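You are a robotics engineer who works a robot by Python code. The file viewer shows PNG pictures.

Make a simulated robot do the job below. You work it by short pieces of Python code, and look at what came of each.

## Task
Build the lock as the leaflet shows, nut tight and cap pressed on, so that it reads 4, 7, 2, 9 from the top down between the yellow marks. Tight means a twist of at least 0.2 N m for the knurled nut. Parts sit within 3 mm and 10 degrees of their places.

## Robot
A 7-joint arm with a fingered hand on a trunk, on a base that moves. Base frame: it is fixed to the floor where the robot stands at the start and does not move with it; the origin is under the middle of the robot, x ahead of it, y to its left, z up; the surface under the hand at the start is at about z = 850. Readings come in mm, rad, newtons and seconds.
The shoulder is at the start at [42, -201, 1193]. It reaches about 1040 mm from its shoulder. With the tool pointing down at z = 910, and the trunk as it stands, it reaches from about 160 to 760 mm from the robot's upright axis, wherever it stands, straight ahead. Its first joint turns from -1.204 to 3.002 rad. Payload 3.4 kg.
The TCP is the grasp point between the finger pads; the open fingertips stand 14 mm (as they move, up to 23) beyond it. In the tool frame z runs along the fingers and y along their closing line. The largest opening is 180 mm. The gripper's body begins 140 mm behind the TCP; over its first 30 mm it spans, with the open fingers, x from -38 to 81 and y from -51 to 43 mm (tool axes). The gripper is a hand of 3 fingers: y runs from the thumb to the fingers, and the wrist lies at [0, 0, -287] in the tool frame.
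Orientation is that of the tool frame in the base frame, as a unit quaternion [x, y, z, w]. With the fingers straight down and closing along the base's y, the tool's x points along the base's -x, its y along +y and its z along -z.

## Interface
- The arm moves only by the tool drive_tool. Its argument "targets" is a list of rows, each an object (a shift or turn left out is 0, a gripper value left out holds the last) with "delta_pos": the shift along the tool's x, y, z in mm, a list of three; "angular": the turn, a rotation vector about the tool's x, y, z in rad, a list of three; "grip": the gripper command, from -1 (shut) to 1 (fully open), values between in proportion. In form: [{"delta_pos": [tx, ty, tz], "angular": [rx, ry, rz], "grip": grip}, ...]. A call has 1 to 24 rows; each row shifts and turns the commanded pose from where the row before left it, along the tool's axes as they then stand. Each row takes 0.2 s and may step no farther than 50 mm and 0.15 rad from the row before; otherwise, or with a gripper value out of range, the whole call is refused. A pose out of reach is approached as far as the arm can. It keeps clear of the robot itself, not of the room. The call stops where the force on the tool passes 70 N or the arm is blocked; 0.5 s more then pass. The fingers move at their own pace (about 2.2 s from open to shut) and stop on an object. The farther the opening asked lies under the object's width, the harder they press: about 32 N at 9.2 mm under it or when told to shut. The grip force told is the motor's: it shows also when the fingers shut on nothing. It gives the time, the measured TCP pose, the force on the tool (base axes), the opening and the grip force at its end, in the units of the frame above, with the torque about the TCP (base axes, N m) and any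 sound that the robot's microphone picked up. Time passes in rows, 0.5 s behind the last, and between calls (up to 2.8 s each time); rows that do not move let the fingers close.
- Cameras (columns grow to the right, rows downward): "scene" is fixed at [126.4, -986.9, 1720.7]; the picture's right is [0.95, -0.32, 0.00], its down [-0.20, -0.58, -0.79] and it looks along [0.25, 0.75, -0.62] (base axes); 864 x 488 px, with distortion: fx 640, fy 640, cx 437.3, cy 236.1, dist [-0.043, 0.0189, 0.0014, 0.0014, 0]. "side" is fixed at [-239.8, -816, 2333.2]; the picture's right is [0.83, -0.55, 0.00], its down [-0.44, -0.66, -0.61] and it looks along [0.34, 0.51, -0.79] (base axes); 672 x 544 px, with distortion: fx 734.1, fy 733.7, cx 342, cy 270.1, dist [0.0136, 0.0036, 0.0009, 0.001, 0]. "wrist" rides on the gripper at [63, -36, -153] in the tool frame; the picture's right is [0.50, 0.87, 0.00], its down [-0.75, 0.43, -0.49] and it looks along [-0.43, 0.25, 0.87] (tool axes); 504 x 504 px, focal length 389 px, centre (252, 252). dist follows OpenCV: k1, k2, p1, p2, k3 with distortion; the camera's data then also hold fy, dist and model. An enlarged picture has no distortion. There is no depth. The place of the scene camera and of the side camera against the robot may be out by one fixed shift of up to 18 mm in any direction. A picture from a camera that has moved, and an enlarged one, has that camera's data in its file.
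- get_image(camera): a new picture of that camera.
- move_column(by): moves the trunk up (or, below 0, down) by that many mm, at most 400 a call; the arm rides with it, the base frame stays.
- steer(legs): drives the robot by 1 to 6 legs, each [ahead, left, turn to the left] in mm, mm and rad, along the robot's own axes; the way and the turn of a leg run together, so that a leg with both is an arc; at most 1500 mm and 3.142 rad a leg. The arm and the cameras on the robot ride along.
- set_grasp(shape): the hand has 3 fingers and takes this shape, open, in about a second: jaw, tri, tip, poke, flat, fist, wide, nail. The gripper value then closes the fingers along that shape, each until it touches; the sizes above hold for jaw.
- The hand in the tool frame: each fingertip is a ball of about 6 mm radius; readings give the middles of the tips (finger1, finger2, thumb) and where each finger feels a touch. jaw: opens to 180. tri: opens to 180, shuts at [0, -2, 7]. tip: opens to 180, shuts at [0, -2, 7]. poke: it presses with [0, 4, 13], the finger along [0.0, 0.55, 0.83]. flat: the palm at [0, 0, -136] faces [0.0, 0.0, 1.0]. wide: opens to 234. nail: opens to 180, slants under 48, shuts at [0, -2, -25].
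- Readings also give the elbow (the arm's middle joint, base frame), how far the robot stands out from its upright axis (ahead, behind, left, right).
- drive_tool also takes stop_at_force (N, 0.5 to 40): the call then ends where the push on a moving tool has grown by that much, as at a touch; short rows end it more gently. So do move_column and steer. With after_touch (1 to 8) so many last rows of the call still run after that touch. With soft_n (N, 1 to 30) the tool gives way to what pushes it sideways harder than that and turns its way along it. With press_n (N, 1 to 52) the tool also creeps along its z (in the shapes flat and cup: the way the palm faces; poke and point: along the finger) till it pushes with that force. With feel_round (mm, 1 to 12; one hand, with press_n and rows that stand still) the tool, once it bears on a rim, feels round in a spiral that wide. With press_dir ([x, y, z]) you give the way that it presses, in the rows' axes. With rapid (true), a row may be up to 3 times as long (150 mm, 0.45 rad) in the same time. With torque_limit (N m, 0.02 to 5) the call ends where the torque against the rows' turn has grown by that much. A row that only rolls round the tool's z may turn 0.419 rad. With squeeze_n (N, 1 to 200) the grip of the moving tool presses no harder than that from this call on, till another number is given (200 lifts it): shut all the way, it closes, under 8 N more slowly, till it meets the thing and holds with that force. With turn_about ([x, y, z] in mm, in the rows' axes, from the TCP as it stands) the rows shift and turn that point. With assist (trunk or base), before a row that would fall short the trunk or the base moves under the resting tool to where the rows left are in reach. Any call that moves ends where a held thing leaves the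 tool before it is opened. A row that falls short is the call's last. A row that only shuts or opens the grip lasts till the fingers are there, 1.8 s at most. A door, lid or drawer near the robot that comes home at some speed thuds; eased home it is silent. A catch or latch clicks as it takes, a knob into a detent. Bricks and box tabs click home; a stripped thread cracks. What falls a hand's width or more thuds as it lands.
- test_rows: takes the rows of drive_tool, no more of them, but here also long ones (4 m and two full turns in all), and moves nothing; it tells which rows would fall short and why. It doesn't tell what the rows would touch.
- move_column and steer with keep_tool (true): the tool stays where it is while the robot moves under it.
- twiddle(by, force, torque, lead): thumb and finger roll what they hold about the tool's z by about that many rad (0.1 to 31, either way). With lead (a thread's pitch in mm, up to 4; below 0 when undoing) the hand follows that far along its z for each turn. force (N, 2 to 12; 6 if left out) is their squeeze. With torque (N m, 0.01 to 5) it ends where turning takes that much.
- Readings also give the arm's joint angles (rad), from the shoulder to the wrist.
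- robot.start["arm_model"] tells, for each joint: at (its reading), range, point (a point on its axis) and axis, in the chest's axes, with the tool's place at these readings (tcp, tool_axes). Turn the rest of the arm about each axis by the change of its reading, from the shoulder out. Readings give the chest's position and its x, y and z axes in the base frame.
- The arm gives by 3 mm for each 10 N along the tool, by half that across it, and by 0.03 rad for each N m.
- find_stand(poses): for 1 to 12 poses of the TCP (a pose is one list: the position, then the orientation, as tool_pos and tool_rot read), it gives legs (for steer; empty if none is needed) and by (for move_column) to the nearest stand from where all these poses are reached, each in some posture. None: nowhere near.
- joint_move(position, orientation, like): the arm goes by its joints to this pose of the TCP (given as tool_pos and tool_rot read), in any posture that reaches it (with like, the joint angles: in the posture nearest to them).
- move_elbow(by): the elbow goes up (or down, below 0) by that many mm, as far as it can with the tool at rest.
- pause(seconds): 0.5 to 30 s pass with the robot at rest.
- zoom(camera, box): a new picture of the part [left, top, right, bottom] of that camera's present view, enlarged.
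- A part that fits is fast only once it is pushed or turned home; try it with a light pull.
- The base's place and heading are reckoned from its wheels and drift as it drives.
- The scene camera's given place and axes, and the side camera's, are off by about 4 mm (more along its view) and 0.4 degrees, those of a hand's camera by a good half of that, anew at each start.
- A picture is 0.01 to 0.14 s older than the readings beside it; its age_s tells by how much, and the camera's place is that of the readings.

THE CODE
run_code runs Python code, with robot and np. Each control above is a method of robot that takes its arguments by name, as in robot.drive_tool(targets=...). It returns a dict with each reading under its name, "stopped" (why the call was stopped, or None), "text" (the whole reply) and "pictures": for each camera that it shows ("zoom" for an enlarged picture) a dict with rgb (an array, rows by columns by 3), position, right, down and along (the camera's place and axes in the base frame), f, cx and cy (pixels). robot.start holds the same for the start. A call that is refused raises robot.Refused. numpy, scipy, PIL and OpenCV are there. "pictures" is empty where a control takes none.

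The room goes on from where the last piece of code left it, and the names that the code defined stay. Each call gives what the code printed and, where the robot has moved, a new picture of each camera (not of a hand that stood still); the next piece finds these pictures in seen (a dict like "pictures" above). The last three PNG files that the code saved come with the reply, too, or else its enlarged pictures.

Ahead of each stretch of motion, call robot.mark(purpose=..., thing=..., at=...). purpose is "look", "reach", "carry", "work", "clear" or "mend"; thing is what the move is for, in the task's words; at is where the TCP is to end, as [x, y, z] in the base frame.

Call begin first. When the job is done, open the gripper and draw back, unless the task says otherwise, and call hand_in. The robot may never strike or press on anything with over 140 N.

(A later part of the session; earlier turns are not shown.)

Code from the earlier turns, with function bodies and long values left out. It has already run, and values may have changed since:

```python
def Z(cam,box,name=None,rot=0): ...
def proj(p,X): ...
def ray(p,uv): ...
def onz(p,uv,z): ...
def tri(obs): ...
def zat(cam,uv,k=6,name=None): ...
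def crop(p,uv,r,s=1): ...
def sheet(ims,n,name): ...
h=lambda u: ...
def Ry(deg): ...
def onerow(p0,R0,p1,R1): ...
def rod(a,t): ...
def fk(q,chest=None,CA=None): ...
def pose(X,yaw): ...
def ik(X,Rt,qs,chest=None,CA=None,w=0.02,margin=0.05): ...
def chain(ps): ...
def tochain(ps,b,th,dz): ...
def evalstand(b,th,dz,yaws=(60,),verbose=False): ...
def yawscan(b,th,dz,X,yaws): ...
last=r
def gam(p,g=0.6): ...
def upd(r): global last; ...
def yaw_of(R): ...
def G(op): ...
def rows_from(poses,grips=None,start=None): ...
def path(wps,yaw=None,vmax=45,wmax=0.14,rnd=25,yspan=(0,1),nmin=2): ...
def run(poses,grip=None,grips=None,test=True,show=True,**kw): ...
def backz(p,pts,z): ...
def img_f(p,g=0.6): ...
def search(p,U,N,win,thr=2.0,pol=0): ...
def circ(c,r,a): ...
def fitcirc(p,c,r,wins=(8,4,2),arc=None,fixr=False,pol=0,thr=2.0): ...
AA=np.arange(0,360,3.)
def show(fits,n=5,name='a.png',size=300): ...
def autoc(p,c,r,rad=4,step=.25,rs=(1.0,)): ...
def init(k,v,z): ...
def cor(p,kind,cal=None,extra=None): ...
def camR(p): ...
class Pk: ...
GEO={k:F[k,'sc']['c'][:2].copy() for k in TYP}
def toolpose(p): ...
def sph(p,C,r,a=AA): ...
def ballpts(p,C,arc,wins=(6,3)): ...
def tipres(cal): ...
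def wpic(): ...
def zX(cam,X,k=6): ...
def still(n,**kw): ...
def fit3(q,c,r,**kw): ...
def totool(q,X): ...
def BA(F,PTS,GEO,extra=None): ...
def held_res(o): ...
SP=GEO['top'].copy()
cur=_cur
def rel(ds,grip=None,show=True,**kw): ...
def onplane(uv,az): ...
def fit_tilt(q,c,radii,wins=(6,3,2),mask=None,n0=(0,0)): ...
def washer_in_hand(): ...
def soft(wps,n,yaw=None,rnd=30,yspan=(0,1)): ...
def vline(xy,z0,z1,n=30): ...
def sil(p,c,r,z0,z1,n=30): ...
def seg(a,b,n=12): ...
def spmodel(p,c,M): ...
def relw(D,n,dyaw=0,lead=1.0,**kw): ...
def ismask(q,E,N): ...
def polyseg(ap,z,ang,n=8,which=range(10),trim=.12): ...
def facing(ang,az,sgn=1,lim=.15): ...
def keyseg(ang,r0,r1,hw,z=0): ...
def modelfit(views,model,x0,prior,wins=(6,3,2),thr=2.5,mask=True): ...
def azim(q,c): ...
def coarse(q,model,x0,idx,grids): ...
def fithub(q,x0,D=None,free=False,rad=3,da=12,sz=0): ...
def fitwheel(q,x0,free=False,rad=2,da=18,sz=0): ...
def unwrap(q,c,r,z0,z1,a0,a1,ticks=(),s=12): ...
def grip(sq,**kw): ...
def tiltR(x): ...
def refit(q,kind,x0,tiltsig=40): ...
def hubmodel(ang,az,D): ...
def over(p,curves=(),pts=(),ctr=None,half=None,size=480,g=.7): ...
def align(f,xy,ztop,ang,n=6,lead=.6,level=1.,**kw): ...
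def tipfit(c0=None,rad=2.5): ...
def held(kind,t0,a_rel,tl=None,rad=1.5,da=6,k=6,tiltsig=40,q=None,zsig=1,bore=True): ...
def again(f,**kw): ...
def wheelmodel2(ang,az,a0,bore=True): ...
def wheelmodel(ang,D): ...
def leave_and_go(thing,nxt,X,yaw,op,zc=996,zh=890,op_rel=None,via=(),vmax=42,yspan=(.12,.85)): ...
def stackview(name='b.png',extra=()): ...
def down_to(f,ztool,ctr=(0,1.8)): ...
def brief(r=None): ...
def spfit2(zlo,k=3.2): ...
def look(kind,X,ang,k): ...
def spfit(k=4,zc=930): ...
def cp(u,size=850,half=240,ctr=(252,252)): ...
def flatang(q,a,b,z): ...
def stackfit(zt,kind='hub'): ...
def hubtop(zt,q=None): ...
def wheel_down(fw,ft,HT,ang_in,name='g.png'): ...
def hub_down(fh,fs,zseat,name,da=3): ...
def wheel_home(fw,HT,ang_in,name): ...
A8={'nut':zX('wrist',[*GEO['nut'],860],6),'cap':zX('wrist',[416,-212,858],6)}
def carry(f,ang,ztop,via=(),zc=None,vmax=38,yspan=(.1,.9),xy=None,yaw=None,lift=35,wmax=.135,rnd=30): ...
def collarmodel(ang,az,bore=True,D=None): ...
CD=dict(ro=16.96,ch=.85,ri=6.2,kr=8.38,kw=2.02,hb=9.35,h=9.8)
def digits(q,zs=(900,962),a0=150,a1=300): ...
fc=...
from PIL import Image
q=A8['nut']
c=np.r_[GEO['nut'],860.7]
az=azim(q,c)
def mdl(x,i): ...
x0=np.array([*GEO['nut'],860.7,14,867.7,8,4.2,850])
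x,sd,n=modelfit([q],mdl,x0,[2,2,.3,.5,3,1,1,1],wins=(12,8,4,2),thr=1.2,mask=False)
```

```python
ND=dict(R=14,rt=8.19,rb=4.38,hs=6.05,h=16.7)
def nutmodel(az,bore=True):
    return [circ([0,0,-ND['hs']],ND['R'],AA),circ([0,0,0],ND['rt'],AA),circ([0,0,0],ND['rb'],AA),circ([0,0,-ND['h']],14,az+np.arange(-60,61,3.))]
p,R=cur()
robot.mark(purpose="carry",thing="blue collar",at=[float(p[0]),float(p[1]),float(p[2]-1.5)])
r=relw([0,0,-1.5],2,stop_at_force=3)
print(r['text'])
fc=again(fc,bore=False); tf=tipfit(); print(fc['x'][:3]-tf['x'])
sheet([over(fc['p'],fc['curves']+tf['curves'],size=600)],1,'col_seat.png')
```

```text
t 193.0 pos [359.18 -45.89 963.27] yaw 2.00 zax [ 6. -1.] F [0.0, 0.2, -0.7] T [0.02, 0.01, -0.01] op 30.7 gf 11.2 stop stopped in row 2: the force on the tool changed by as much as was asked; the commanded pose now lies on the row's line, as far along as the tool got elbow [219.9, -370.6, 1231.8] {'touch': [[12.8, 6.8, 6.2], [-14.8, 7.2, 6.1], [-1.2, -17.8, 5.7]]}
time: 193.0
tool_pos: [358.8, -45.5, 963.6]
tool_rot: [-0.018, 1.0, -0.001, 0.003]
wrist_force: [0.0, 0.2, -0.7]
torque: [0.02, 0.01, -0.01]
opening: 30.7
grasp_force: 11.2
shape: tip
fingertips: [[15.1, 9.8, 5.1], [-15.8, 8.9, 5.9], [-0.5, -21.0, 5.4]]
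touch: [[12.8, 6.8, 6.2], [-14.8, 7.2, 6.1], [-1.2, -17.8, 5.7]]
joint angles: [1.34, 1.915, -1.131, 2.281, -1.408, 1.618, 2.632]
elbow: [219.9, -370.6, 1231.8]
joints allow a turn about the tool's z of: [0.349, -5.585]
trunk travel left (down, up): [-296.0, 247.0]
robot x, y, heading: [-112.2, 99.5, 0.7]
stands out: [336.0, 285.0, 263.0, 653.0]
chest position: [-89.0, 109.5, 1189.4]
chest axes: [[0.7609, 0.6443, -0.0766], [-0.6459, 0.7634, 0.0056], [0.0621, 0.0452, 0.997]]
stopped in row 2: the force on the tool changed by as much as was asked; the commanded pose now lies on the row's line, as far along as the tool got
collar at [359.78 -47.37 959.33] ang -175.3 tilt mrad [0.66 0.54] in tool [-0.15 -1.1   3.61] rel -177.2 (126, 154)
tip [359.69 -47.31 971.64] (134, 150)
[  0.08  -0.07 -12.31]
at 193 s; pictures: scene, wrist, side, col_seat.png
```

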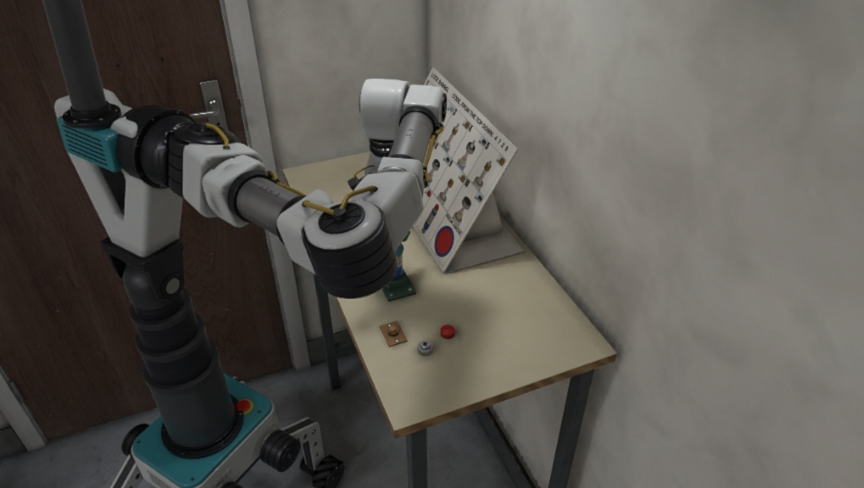

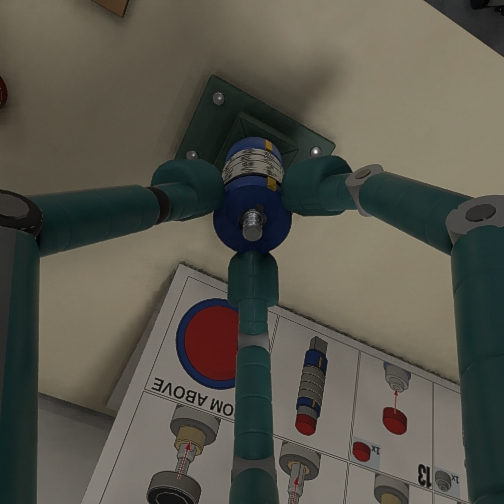

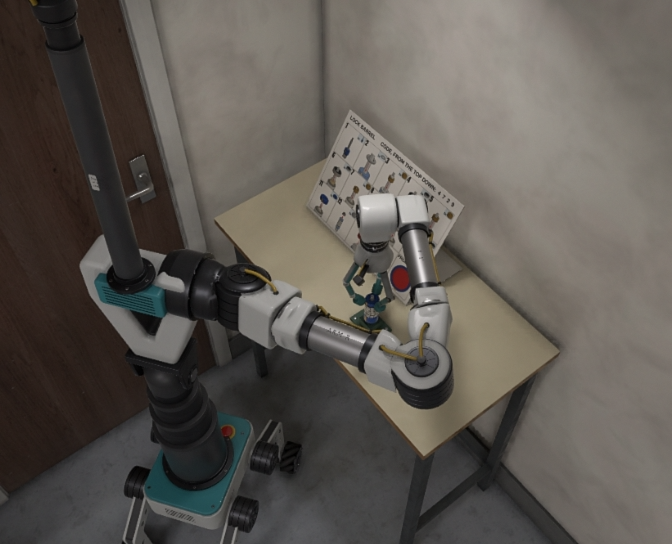

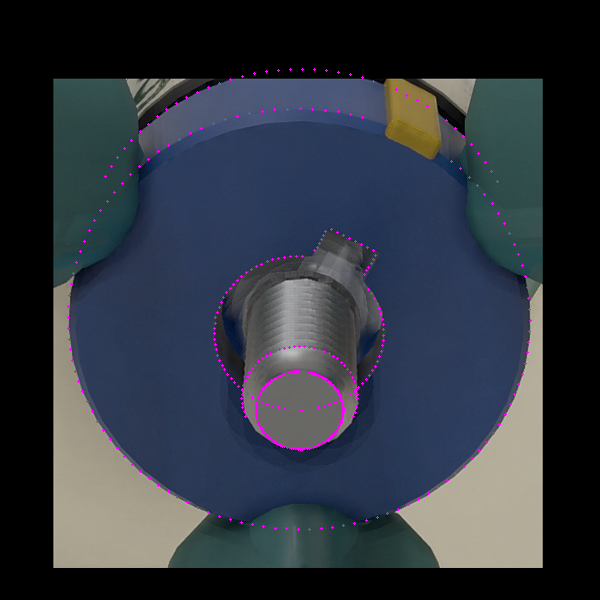

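```python
r=leave_and_go('blue collar','knurled nut',[362.7,-237.5],58,42,zc=992,zh=893,op_rel=44)
fn=look('nut',[362.7,-237.5,866.77],0,6)
sheet([over(fn['p'],fn['curves'],size=600)],1,'nut_look.png')
```

```text
t 197.9 pos [ 364.57 -236.76  892.26] yaw 57.69 zax [-1.  5.] F [0.6, -0.1, -0.9] T [-0.03, -0.01, 0.0] op 41.9 gf 0.2 stop None elbow [52.1, -412.0, 1213.4] {}
nut at [ 363.24 -238.69  866.21] ang -3.0 tilt mrad [-1.82  0.95] in tool [ 0.96  0.41 25.61] rel -60.6 (365, 393)
at 198 s; pictures: scene, wrist, side, nut_look.png
```

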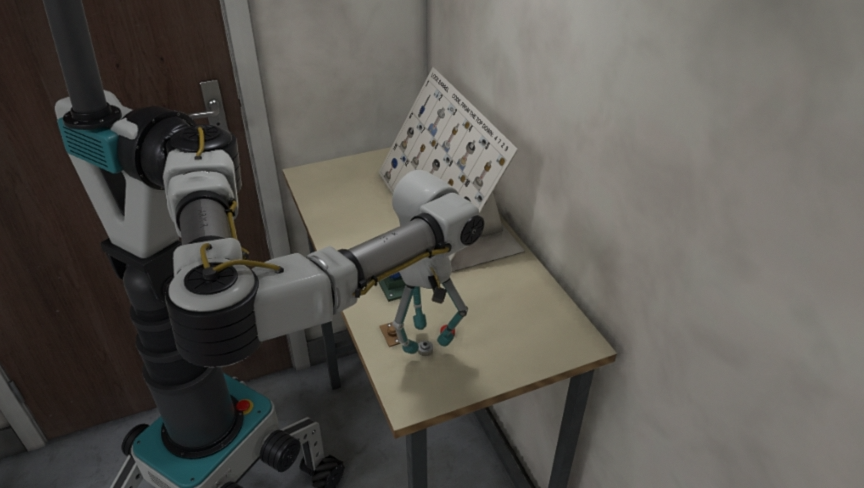

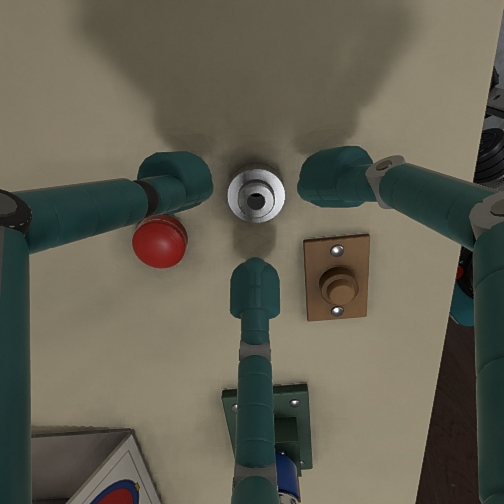

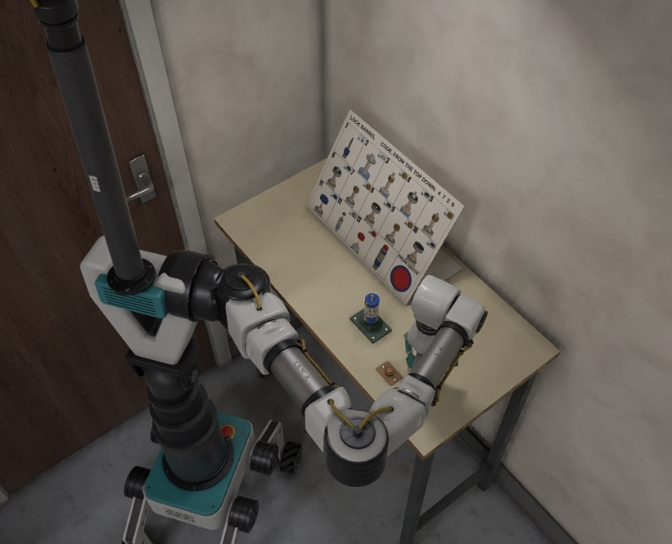

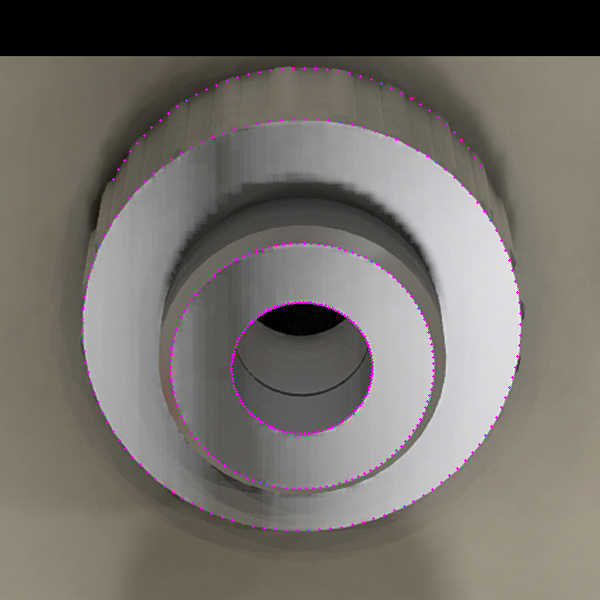

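```python
B={}; B['cap']=zX('wrist',[415.5,-211,857],6); B['side']=zX('side',[359.45,-46.77,935],6)
print(last['fingertips'])
robot.mark(purpose="reach",thing="knurled nut",at=[363,-238,865])
down_to(fn,-1.3,(0.3,1.0))
fn=look('nut',fn['x'][:3],0,6)
sheet([Image.fromarray(B['cap']['rgb']),Image.fromarray(B['side']['rgb']),over(fn['p'],fn['curves'],size=504)],3,'nut_down.png')
```

```text
[[24.3, 13.9, 7.1], [-24.5, 13.7, 7.0], [0.3, -28.0, 7.0]]
t 199.8 pos [ 361.78 -238.01  865.39] yaw 57.68 zax [ 3. -6.] F [-0.6, 0.0, 0.2] T [-0.01, 0.03, 0.02] op 41.9 gf 0.1 stop None elbow [54.4, -414.9, 1203.3] {}
nut at [ 362.3 -237.7  866.1] ang -3.0 tilt mrad [-2.32  1.4 ] in tool [-0.95 -0.52 -1.12] rel -60.7 (352, 383)
at 200 s; pictures: scene, wrist, side
```

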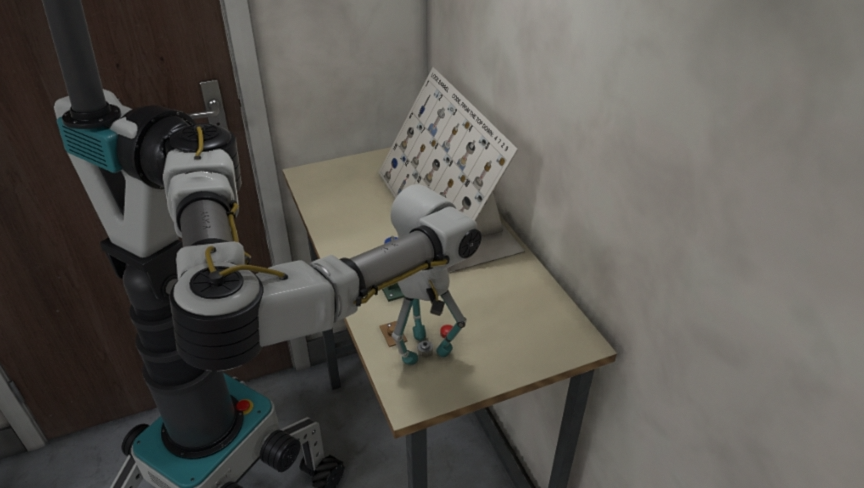

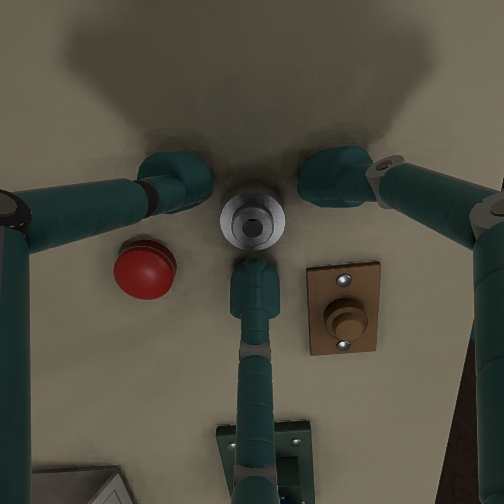

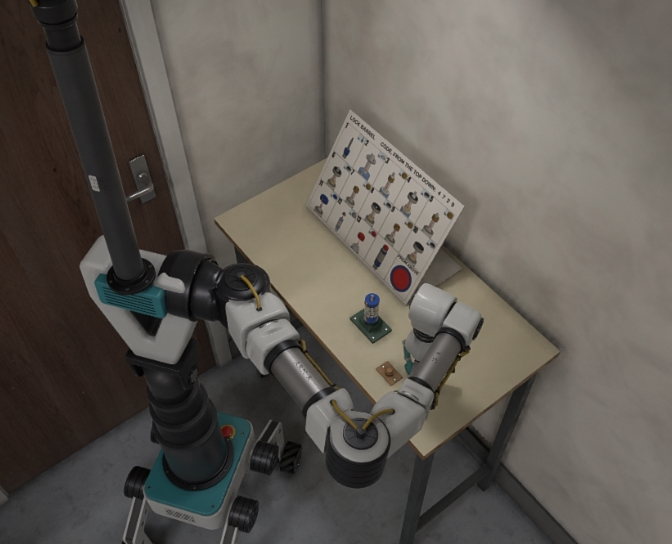

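```python
B['cap2']=zX('wrist',[415.5,-211,857],6)
grip(11)
fn=held('nut',[0,0.5,-1.1],0,tl=np.array([0,0,-1.]),rad=2.5,da=0,tiltsig=30)
sheet([Image.fromarray(B['cap2']['rgb']),Image.fromarray(B['side']['rgb']),over(fn['p'],fn['curves'],size=504)],2,'nut_grip1.png')
import os; print(os.getcwd())
```

```text
t 201.2 pos [ 361.69 -238.    865.2 ] yaw 57.68 zax [ 3. -6.] F [-0.3, -0.7, -0.9] T [0.03, -0.02, 0.0] op 23.5 gf 7.9 stop None elbow [54.4, -414.9, 1203.3] {'mean force': [0.23, 0.2, -0.05], 'touch': [[10.9, 6.7, 7.9], [-11.5, 7.9, 6.6], [-0.5, -13.7, 7.4]]}
nut at [ 361.47 -238.37  866.49] ang 57.7 tilt mrad [-18.25  -2.59] in tool [ 0.05 -0.25 -1.69] rel 0.0 (288, 307)
/workdir/runs/start0
at 201 s; pictures: scene, wrist, side, nut_grip1.png
```

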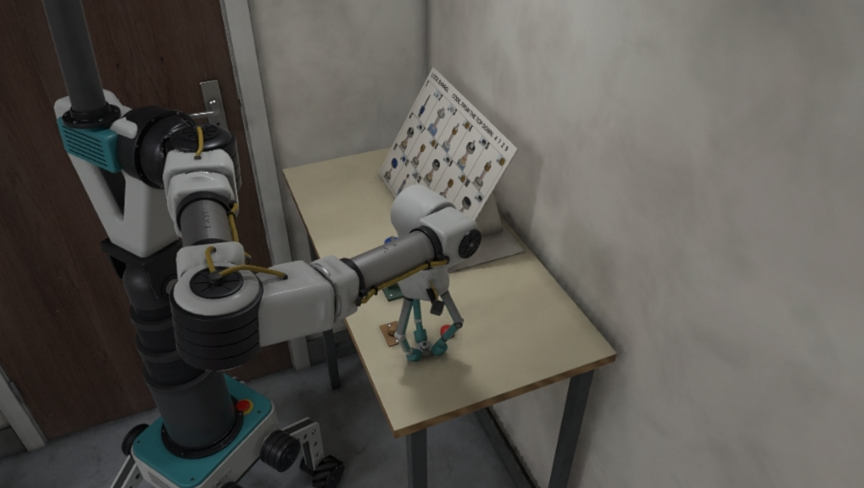

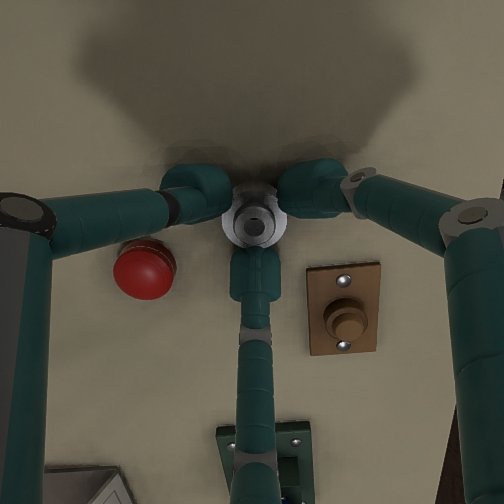

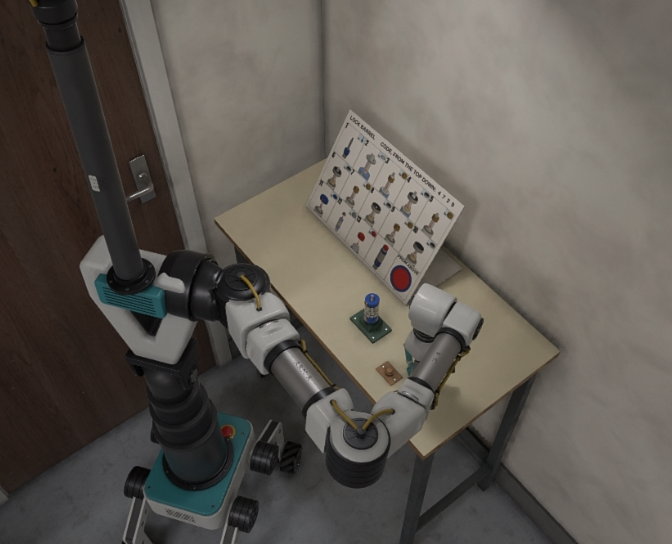

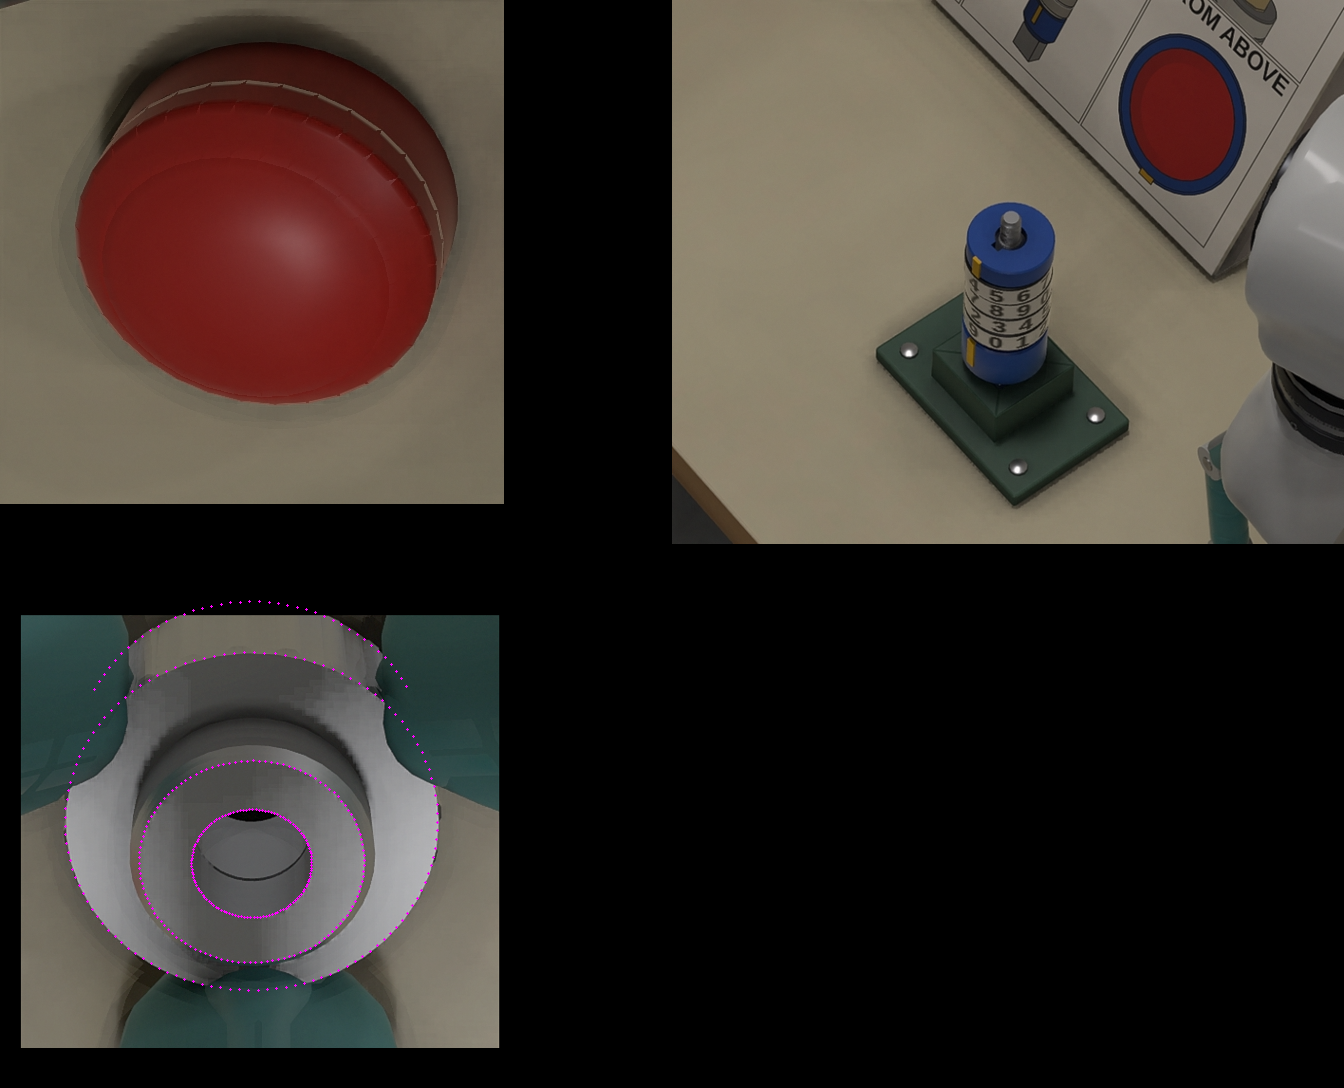

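```python
robot.mark(purpose="carry",thing="knurled nut",at=[359.5,-47,986])
r=carry(fn,0,997,yaw=215,yspan=(.06,.92),lift=60,wmax=.145,zc=1002)
fn=again(fn,da=0,tiltsig=15)
q=zX('wrist',[359.45,-46.77,960],4)
sheet([over(fn['p'],fn['curves'],size=504),over(q,[circ([359.45,-46.77,958.5],17,AA)],ctr=(252,252),half=252,size=504)],2,'nut_over1.png')
print(CD)
```

```text
rows 22
t 206.8 pos [360.63 -46.75 997.54] yaw 214.72 zax [ -2. -10.] F [0.2, 0.6, 0.0] T [-0.02, -0.03, -0.01] op 23.3 gf 7.6 stop None elbow [233.2, -361.8, 1215.5] {'touch': [[11.0, 6.9, 6.4], [-11.5, 7.0, 7.6], [0.6, -14.3, 7.5]]}
nut at [359.88 -45.81 999.33] ang 214.8 tilt mrad [-9.91 -6.6 ] in tool [ 0.04 -0.55 -1.56] rel 0.0 (246, 268)
{'ro': 16.96, 'ch': 0.85, 'ri': 6.2, 'kr': 8.38, 'kw': 2.02, 'hb': 9.35, 'h': 9.8}
at 207 s; pictures: scene, wrist, side, nut_over1.png
```

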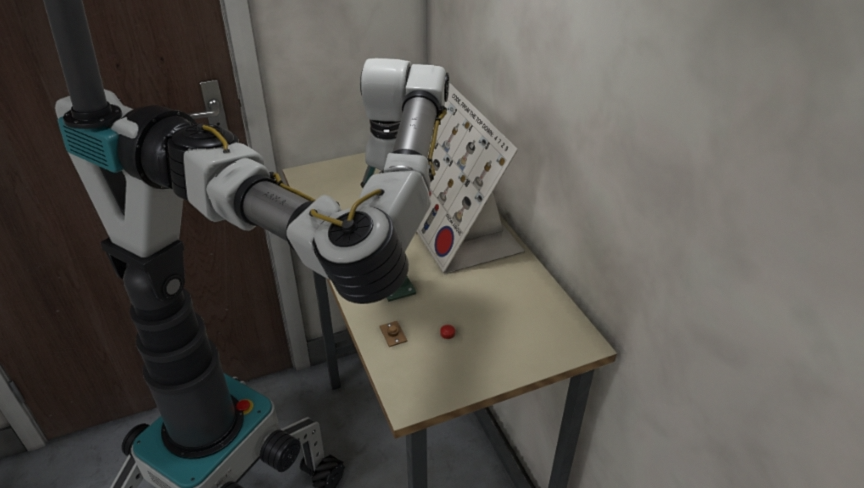

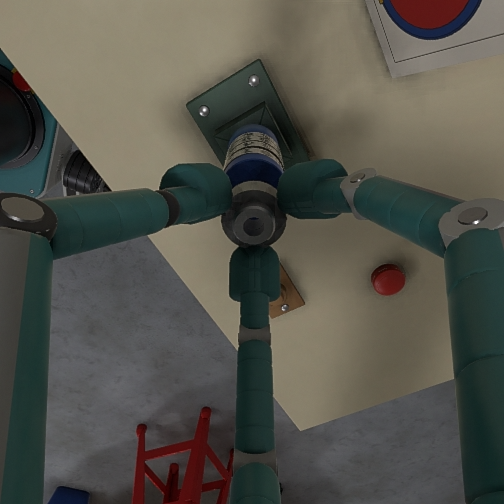

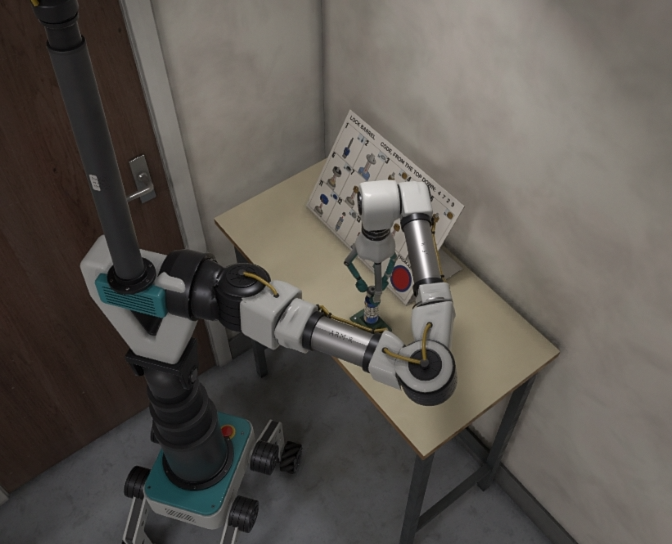

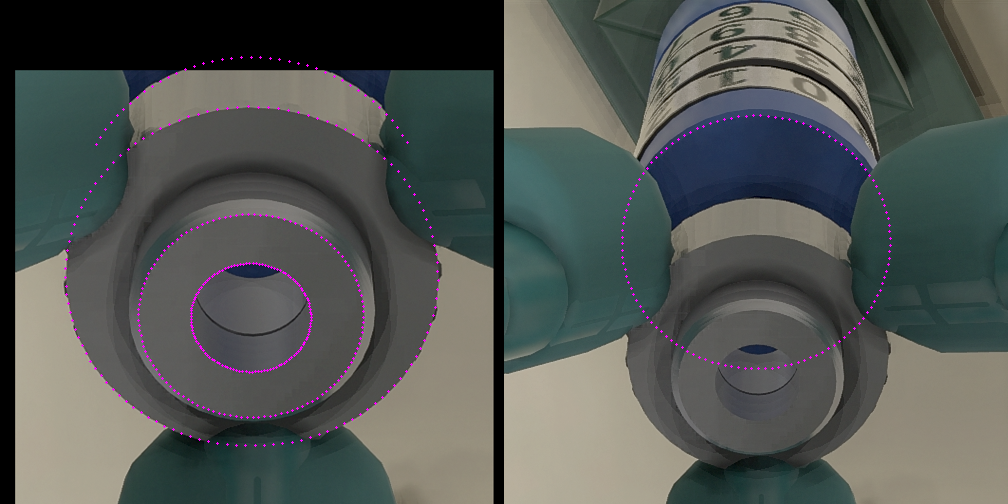

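```python
def colfit(z=959.35,span=50,zs=.5):
    c0=np.r_[SP[:2],z]; tp,Rt=toolpose(wpic()); az=azim(wpic(),c0)
    q=zX('wrist',c0+8*np.array([np.cos(np.radians(az)),np.sin(np.radians(az)),-.5]),6)
    def model(x,i): return [circ(x[:3]+[0,0,-CD['ch']],CD['ro'],az+np.arange(-span,span+1,2.)),circ(x[:3]+[0,0,-CD['hb']],CD['ro'],az+np.arange(-span-10,span+11,2.))]
    g=np.arange(-2,2.01,.1); x=coarse(q,model,np.r_[c0,0],(0,1,3),(g,g,[0]))
    x,sd,n=modelfit([q],model,x,[3,3,zs,0],wins=(3,2),thr=1.5); print('collar',x[:3],sd[:3],n)
    return dict(x=x[:3],p=q,curves=model(x,0))
cf=colfit()
print('nut-collar',fn['x'][:3]-cf['x'])
qs=zX('side',[359.45,-46.77,975],6)
sheet([over(cf['p'],cf['curves'],ctr=(252,252),half=252,size=600),Image.fromarray(qs['rgb'])],2,'nut_over2.png')
```

```text
collar [360.11 -45.87 959.78] [0.06 0.11 0.44] (100, 105)
nut-collar [-0.23  0.06 39.55]
at 207 s; pictures: nut_over2.png
```

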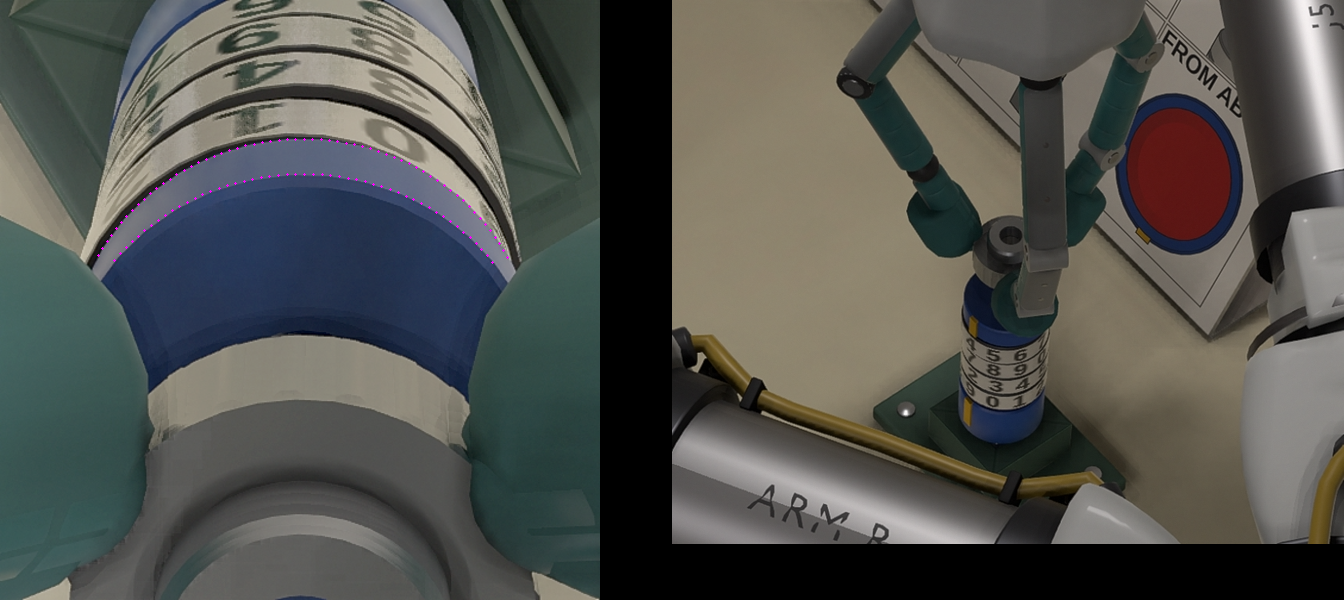

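```python
r=align(fn,cf['x'],cf['x'][2]+12.3+16.7+0.8,None,n=4,stop_at_force=3)
fn=again(fn,da=0,tiltsig=15); cf=colfit(); print('nut-collar',fn['x'][:3]-cf['x'])
sheet([over(cf['p'],cf['curves']+fn['curves'],ctr=(252,252),half=252,size=600),over(fn['p'],fn['curves'],size=600)],2,'nut_over3.png')
```

```text
shift [ 0.23 -0.06 -9.75] turn deg [0.57 0.38 0.  ]
t 208.2 pos [360.54 -45.82 987.19] yaw 214.84 zax [-12.   3.] F [-0.2, -0.3, 0.4] T [-0.01, 0.0, 0.0] op 23.3 gf 7.7 stop None elbow [228.4, -368.3, 1213.6] {'touch': [[10.9, 6.4, 6.7], [-11.5, 7.1, 7.2], [-0.2, -14.3, 7.3]]}
nut at [359.74 -45.6  988.83] ang 214.9 tilt mrad [1.72 2.61] in tool [ 0.09 -0.59 -1.55] rel 0.0 (262, 283)
collar [359.58 -45.07 959.6 ] [0.06 0.11 0.43] (92, 97)
nut-collar [ 0.16 -0.54 29.23]
at 208 s; pictures: scene, wrist, side, nut_over3.png
```

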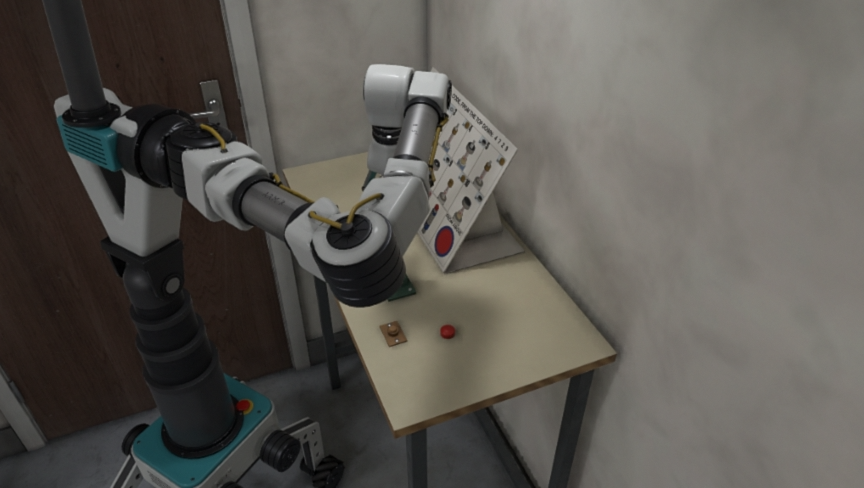

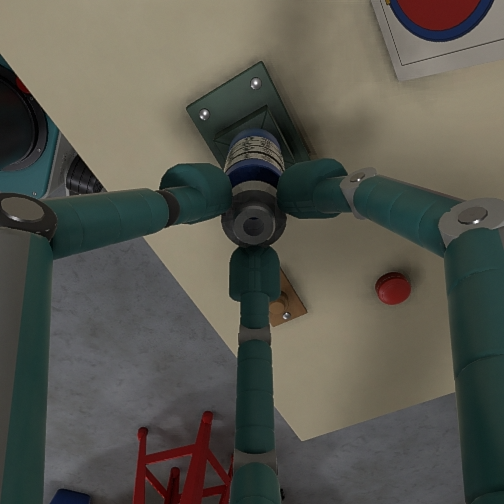

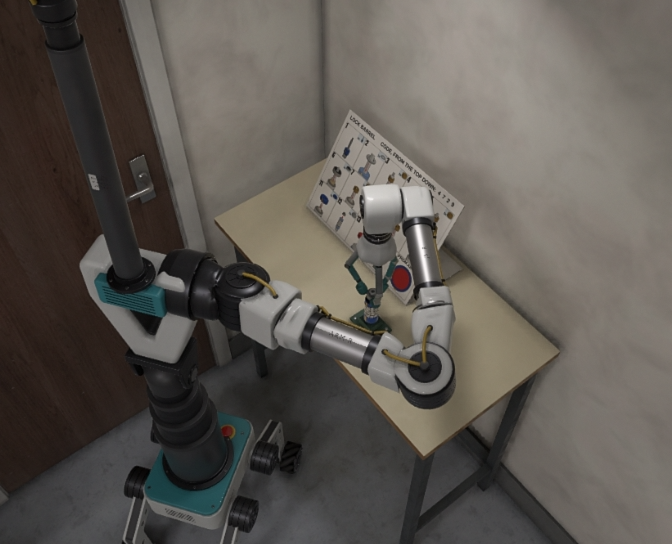

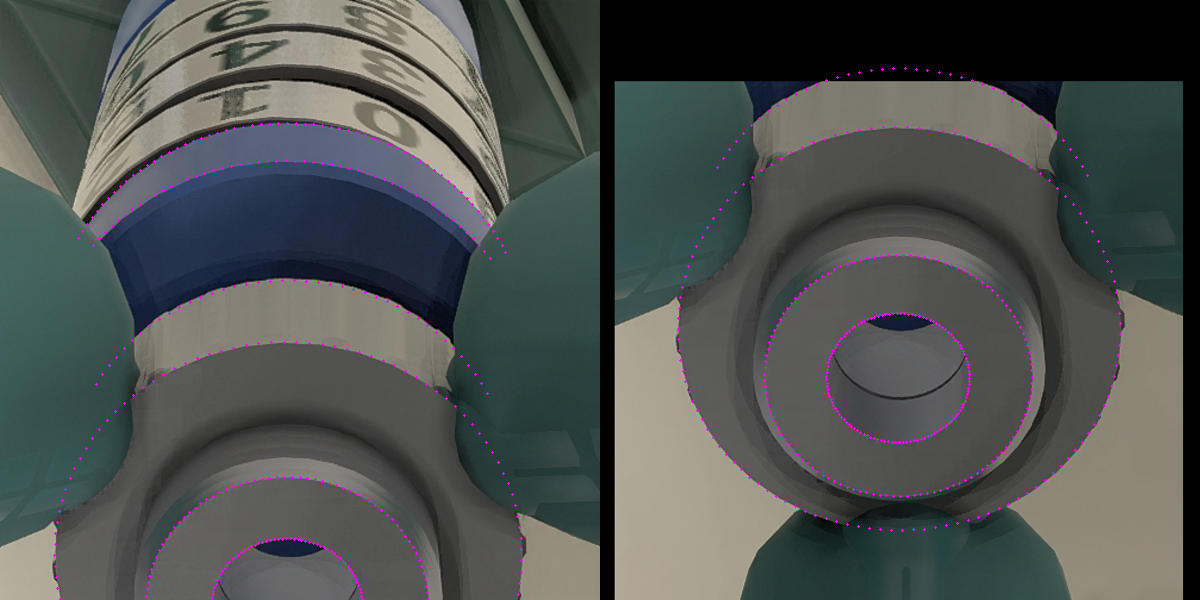

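```python
r=relw([-0.15,0.45,-9],8,lead=.25,stop_at_force=2.5)
fn=again(fn,da=0,tiltsig=15); cf=colfit(span=44); print('nut-collar',fn['x'][:3]-cf['x'])
sheet([over(cf['p'],cf['curves']+fn['curves'],ctr=(252,252),half=252,size=600),over(fn['p'],fn['curves'],size=600)],2,'nut_over4.png')
```

```text
t 210.6 pos [360.49 -45.3  979.33] yaw 214.83 zax [-12.   2.] F [0.3, -0.5, 0.3] T [-0.03, -0.04, 0.0] op 23.4 gf 9.1 stop stopped in row 8: the force on the tool changed by as much as was asked; the commanded pose now lies on the row's line, as far along as the tool got elbow [229.2, -369.1, 1214.5] {'touch': [[11.1, 7.0, 6.6], [-11.7, 7.0, 7.3], [0.1, -13.7, 7.0]]}
nut at [359.84 -44.08 980.86] ang 214.8 tilt mrad [-0.21 -3.42] in tool [ 0.08 -0.57 -1.68] rel 0.0 (251, 277)
collar [358.64 -47.37 959.47] [0.08 0.14 0.49] (46, 59)
nut-collar [ 1.19  3.28 21.38]
at 211 s; pictures: scene, wrist, side, nut_over4.png
```

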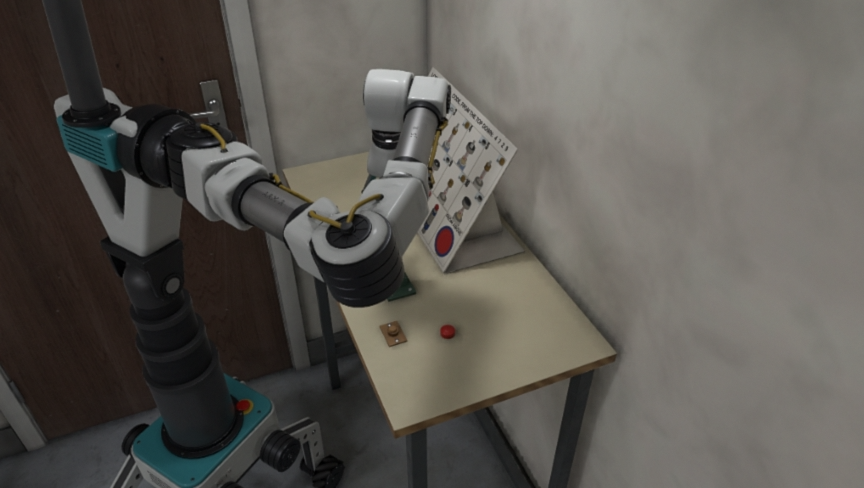

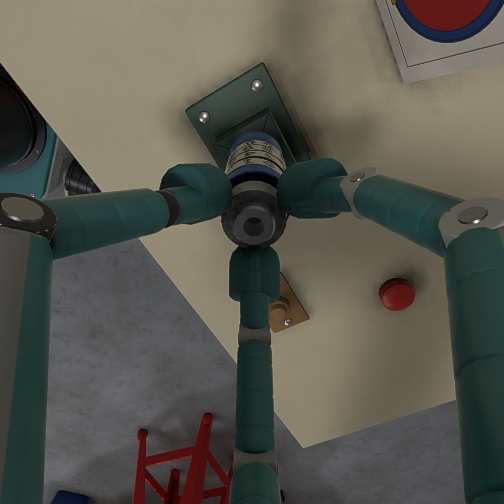

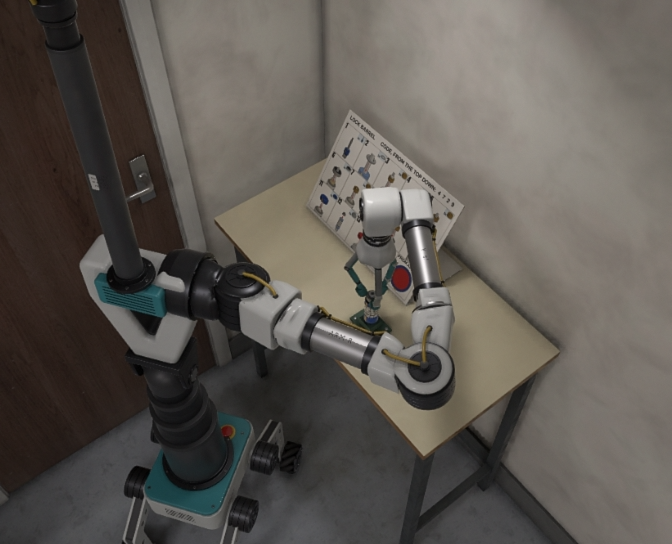

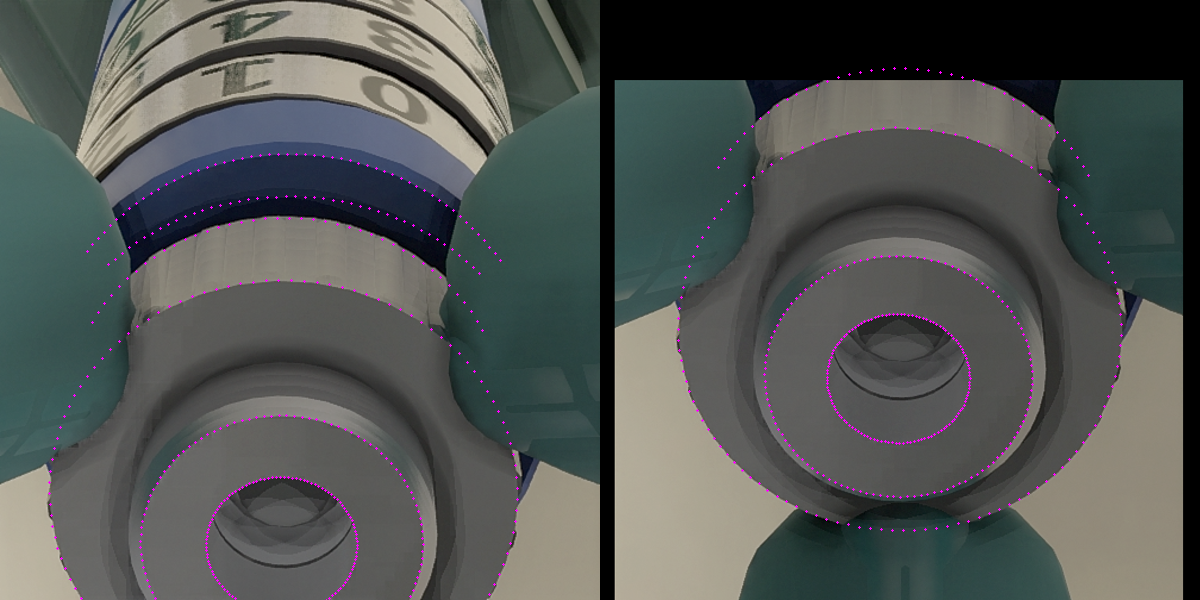

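```python
def colfit(xy=None,z=959.35,span=50,zs=.5,rad=1.2):
    c0=np.r_[(SP if xy is None else xy)[:2],z]; tp,Rt=toolpose(wpic()); az=azim(wpic(),c0)
    q=zX('wrist',c0+8*np.array([np.cos(np.radians(az)),np.sin(np.radians(az)),-.5]),6)
    def model(x,i): return [circ(x[:3]+[0,0,-CD['ch']],CD['ro'],az+np.arange(-span,span+1,2.)),circ(x[:3]+[0,0,-CD['hb']],CD['ro'],az+np.arange(-span-10,span+11,2.))]
    g=np.arange(-rad,rad+.01,.1); x=coarse(q,model,np.r_[c0,0],(0,1,3),(g,g,[0]))
    x,sd,n=modelfit([q],model,x,[3,3,zs,0],wins=(3,2),thr=1.5); print('collar',x[:3],sd[:3],n)
    return dict(x=x[:3],p=q,curves=model(x,0))
cf=colfit(fn['x'],span=42); print('nut-collar',fn['x'][:3]-cf['x'])
print(last['text'])
sheet([over(cf['p'],cf['curves']+fn['curves'],ctr=(252,252),half=252,size=600)],1,'nut_over5.png')
t=robot.test_rows(targets=[dict(angular=[0,0,3.95])]); print(t['text'])
```

```text
collar [360.23 -44.1  959.59] [0.07 0.12 0.45] (77, 81)
nut-collar [-0.4   0.02 21.26]
time: 210.6
tool_pos: [360.9, -46.0, 979.5]
tool_rot: [0.954, 0.299, -0.005, -0.003]
wrist_force: [0.3, -0.5, 0.3]
torque: [-0.03, -0.04, 0.0]
opening: 23.4
grasp_force: 9.1
shape: tip
fingertips: [[14.6, 8.0, 7.5], [-15.4, 9.1, 6.7], [0.6, -17.4, 6.4]]
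touch: [[11.1, 7.0, 6.6], [-11.7, 7.0, 7.3], [0.1, -13.7, 7.0]]
joint angles: [1.501, 1.878, -1.213, 2.253, -1.391, 1.719, -1.082]
elbow: [229.2, -369.1, 1214.5]
joints allow a turn about the tool's z of: [4.189, -1.92]
trunk travel left (down, up): [-297.0, 245.0]
robot x, y, heading: [-112.2, 99.5, 0.7]
stands out: [357.0, 285.0, 263.0, 656.0]
chest position: [-88.3, 109.0, 1189.8]
chest axes: [[0.761, 0.6444, -0.0754], [-0.6459, 0.7634, 0.006], [0.0614, 0.0441, 0.9971]]
stopped in row 8: the force on the tool changed by as much as was asked; the commanded pose now lies on the row's line, as far along as the tool got
every row is in reach
fingertips at the last pose, as now bent (base frame): [[347.0, -35.0, 973.0], [377.0, -40.0, 972.0], [357.0, -63.0, 972.0]]
at 211 s; pictures: scene, wrist, side, nut_over5.png
```

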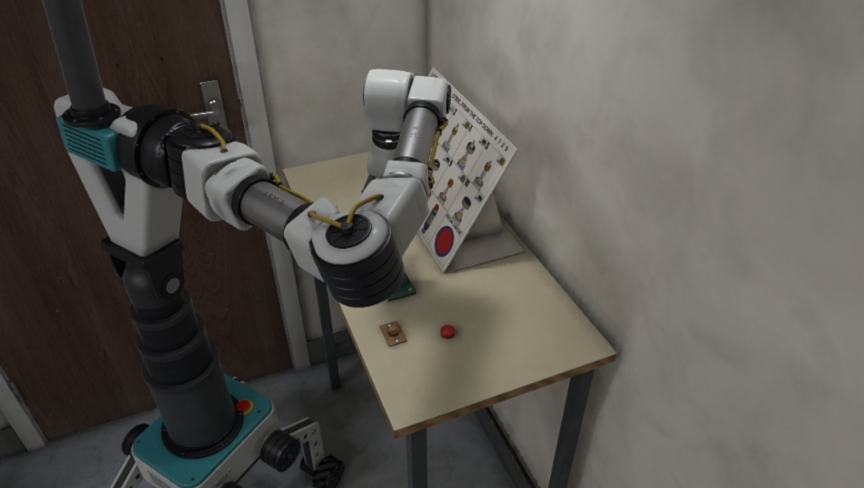

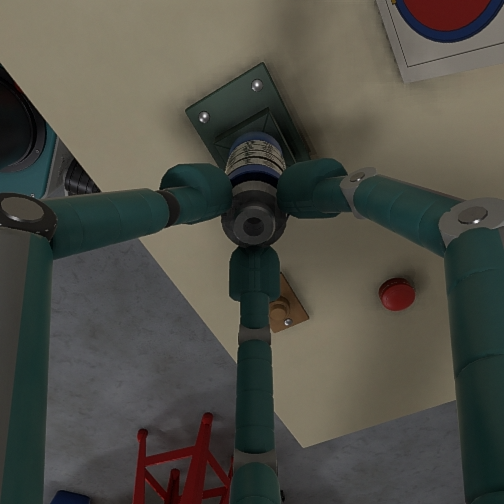

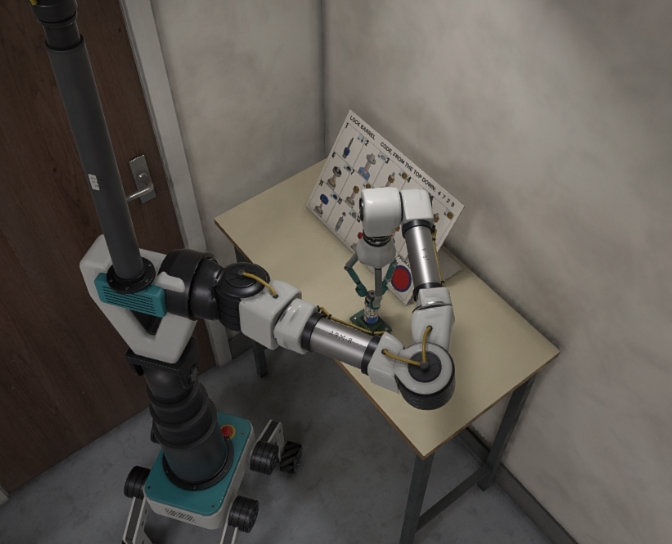

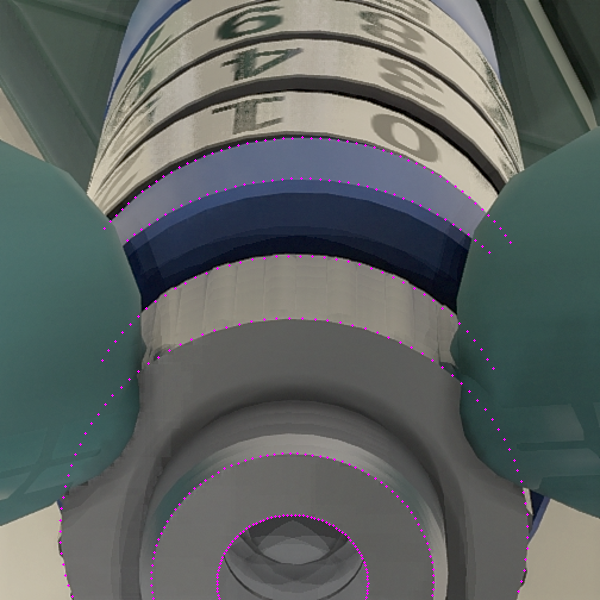

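```python
robot.mark(purpose="work",thing="knurled nut",at=[360,-46,975])
tp,Rt=toolpose(fn['p']); ax=np.array([0,0,-1.])@Rt; ctr=fn['t']+[0,0,10]*np.array([0,0,1.]); ctr=fn['t']+ax*10
print(ax,ctr)
rows=[dict(angular=[float(v) for v in ax*a]) for a in [.08]+[.1495]*23]
r=upd(robot.drive_tool(targets=rows,turn_about=[float(v) for v in ctr],press_n=3,torque_limit=.15)); brief(); print(r['text'])
fn=again(fn,da=0,tiltsig=15); cf=colfit(fn['x'],span=42); print('nut-collar',fn['x'][:3]-cf['x'])
sheet([over(cf['p'],cf['curves']+fn['curves'],ctr=(252,252),half=252,size=600),over(fn['p'],fn['curves'],size=600)],2,'nut_turn1.png')
```

```text
[0.01 0.01 1.  ] [ 0.17 -0.49  8.31]
t 216.1 pos [359.22 -45.21 978.74] yaw 13.41 zax [  6. -10.] F [0.3, -0.6, 2.2] T [0.0, 0.02, 0.01] op 23.0 gf 7.4 stop None elbow [218.2, -368.4, 1263.6] {'touch': [[11.8, 6.8, 7.7], [-12.3, 6.5, 6.7], [-0.3, -14.0, 7.3]]}
time: 216.1
tool_pos: [359.8, -44.0, 978.5]
tool_rot: [-0.116, 0.993, -0.005, 0.003]
wrist_force: [0.3, -0.6, 2.2]
torque: [0.0, 0.02, 0.01]
opening: 23.0
grasp_force: 7.4
shape: tip
fingertips: [[14.6, 8.0, 7.5], [-15.0, 8.6, 7.8], [-0.4, -18.2, 7.5]]
touch: [[11.8, 6.8, 7.7], [-12.3, 6.5, 6.7], [-0.3, -14.0, 7.3]]
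joint angles: [1.138, 1.944, -0.942, 2.272, -1.354, 1.576, 2.423]
elbow: [218.2, -368.4, 1263.6]
joints allow a turn about the tool's z of: [0.524, -5.411]
trunk travel left (down, up): [-297.0, 245.0]
robot x, y, heading: [-112.2, 99.5, 0.7]
stands out: [335.0, 285.0, 263.0, 652.0]
chest position: [-88.6, 109.0, 1189.8]
chest axes: [[0.761, 0.6444, -0.0751], [-0.6458, 0.7634, 0.0058], [0.0611, 0.0441, 0.9972]]
nut at [358.34 -47.17 981.16] ang 13.5 tilt mrad [-12.4    4.76] in tool [ 0.45 -0.68 -2.17] rel 0.0 (292, 310)
collar [358.55 -47.63 959.53] [0.12 0.1  0.49] (40, 76)
nut-collar [-0.21  0.47 21.63]
at 216 s; pictures: scene, wrist, side, nut_turn1.png
```

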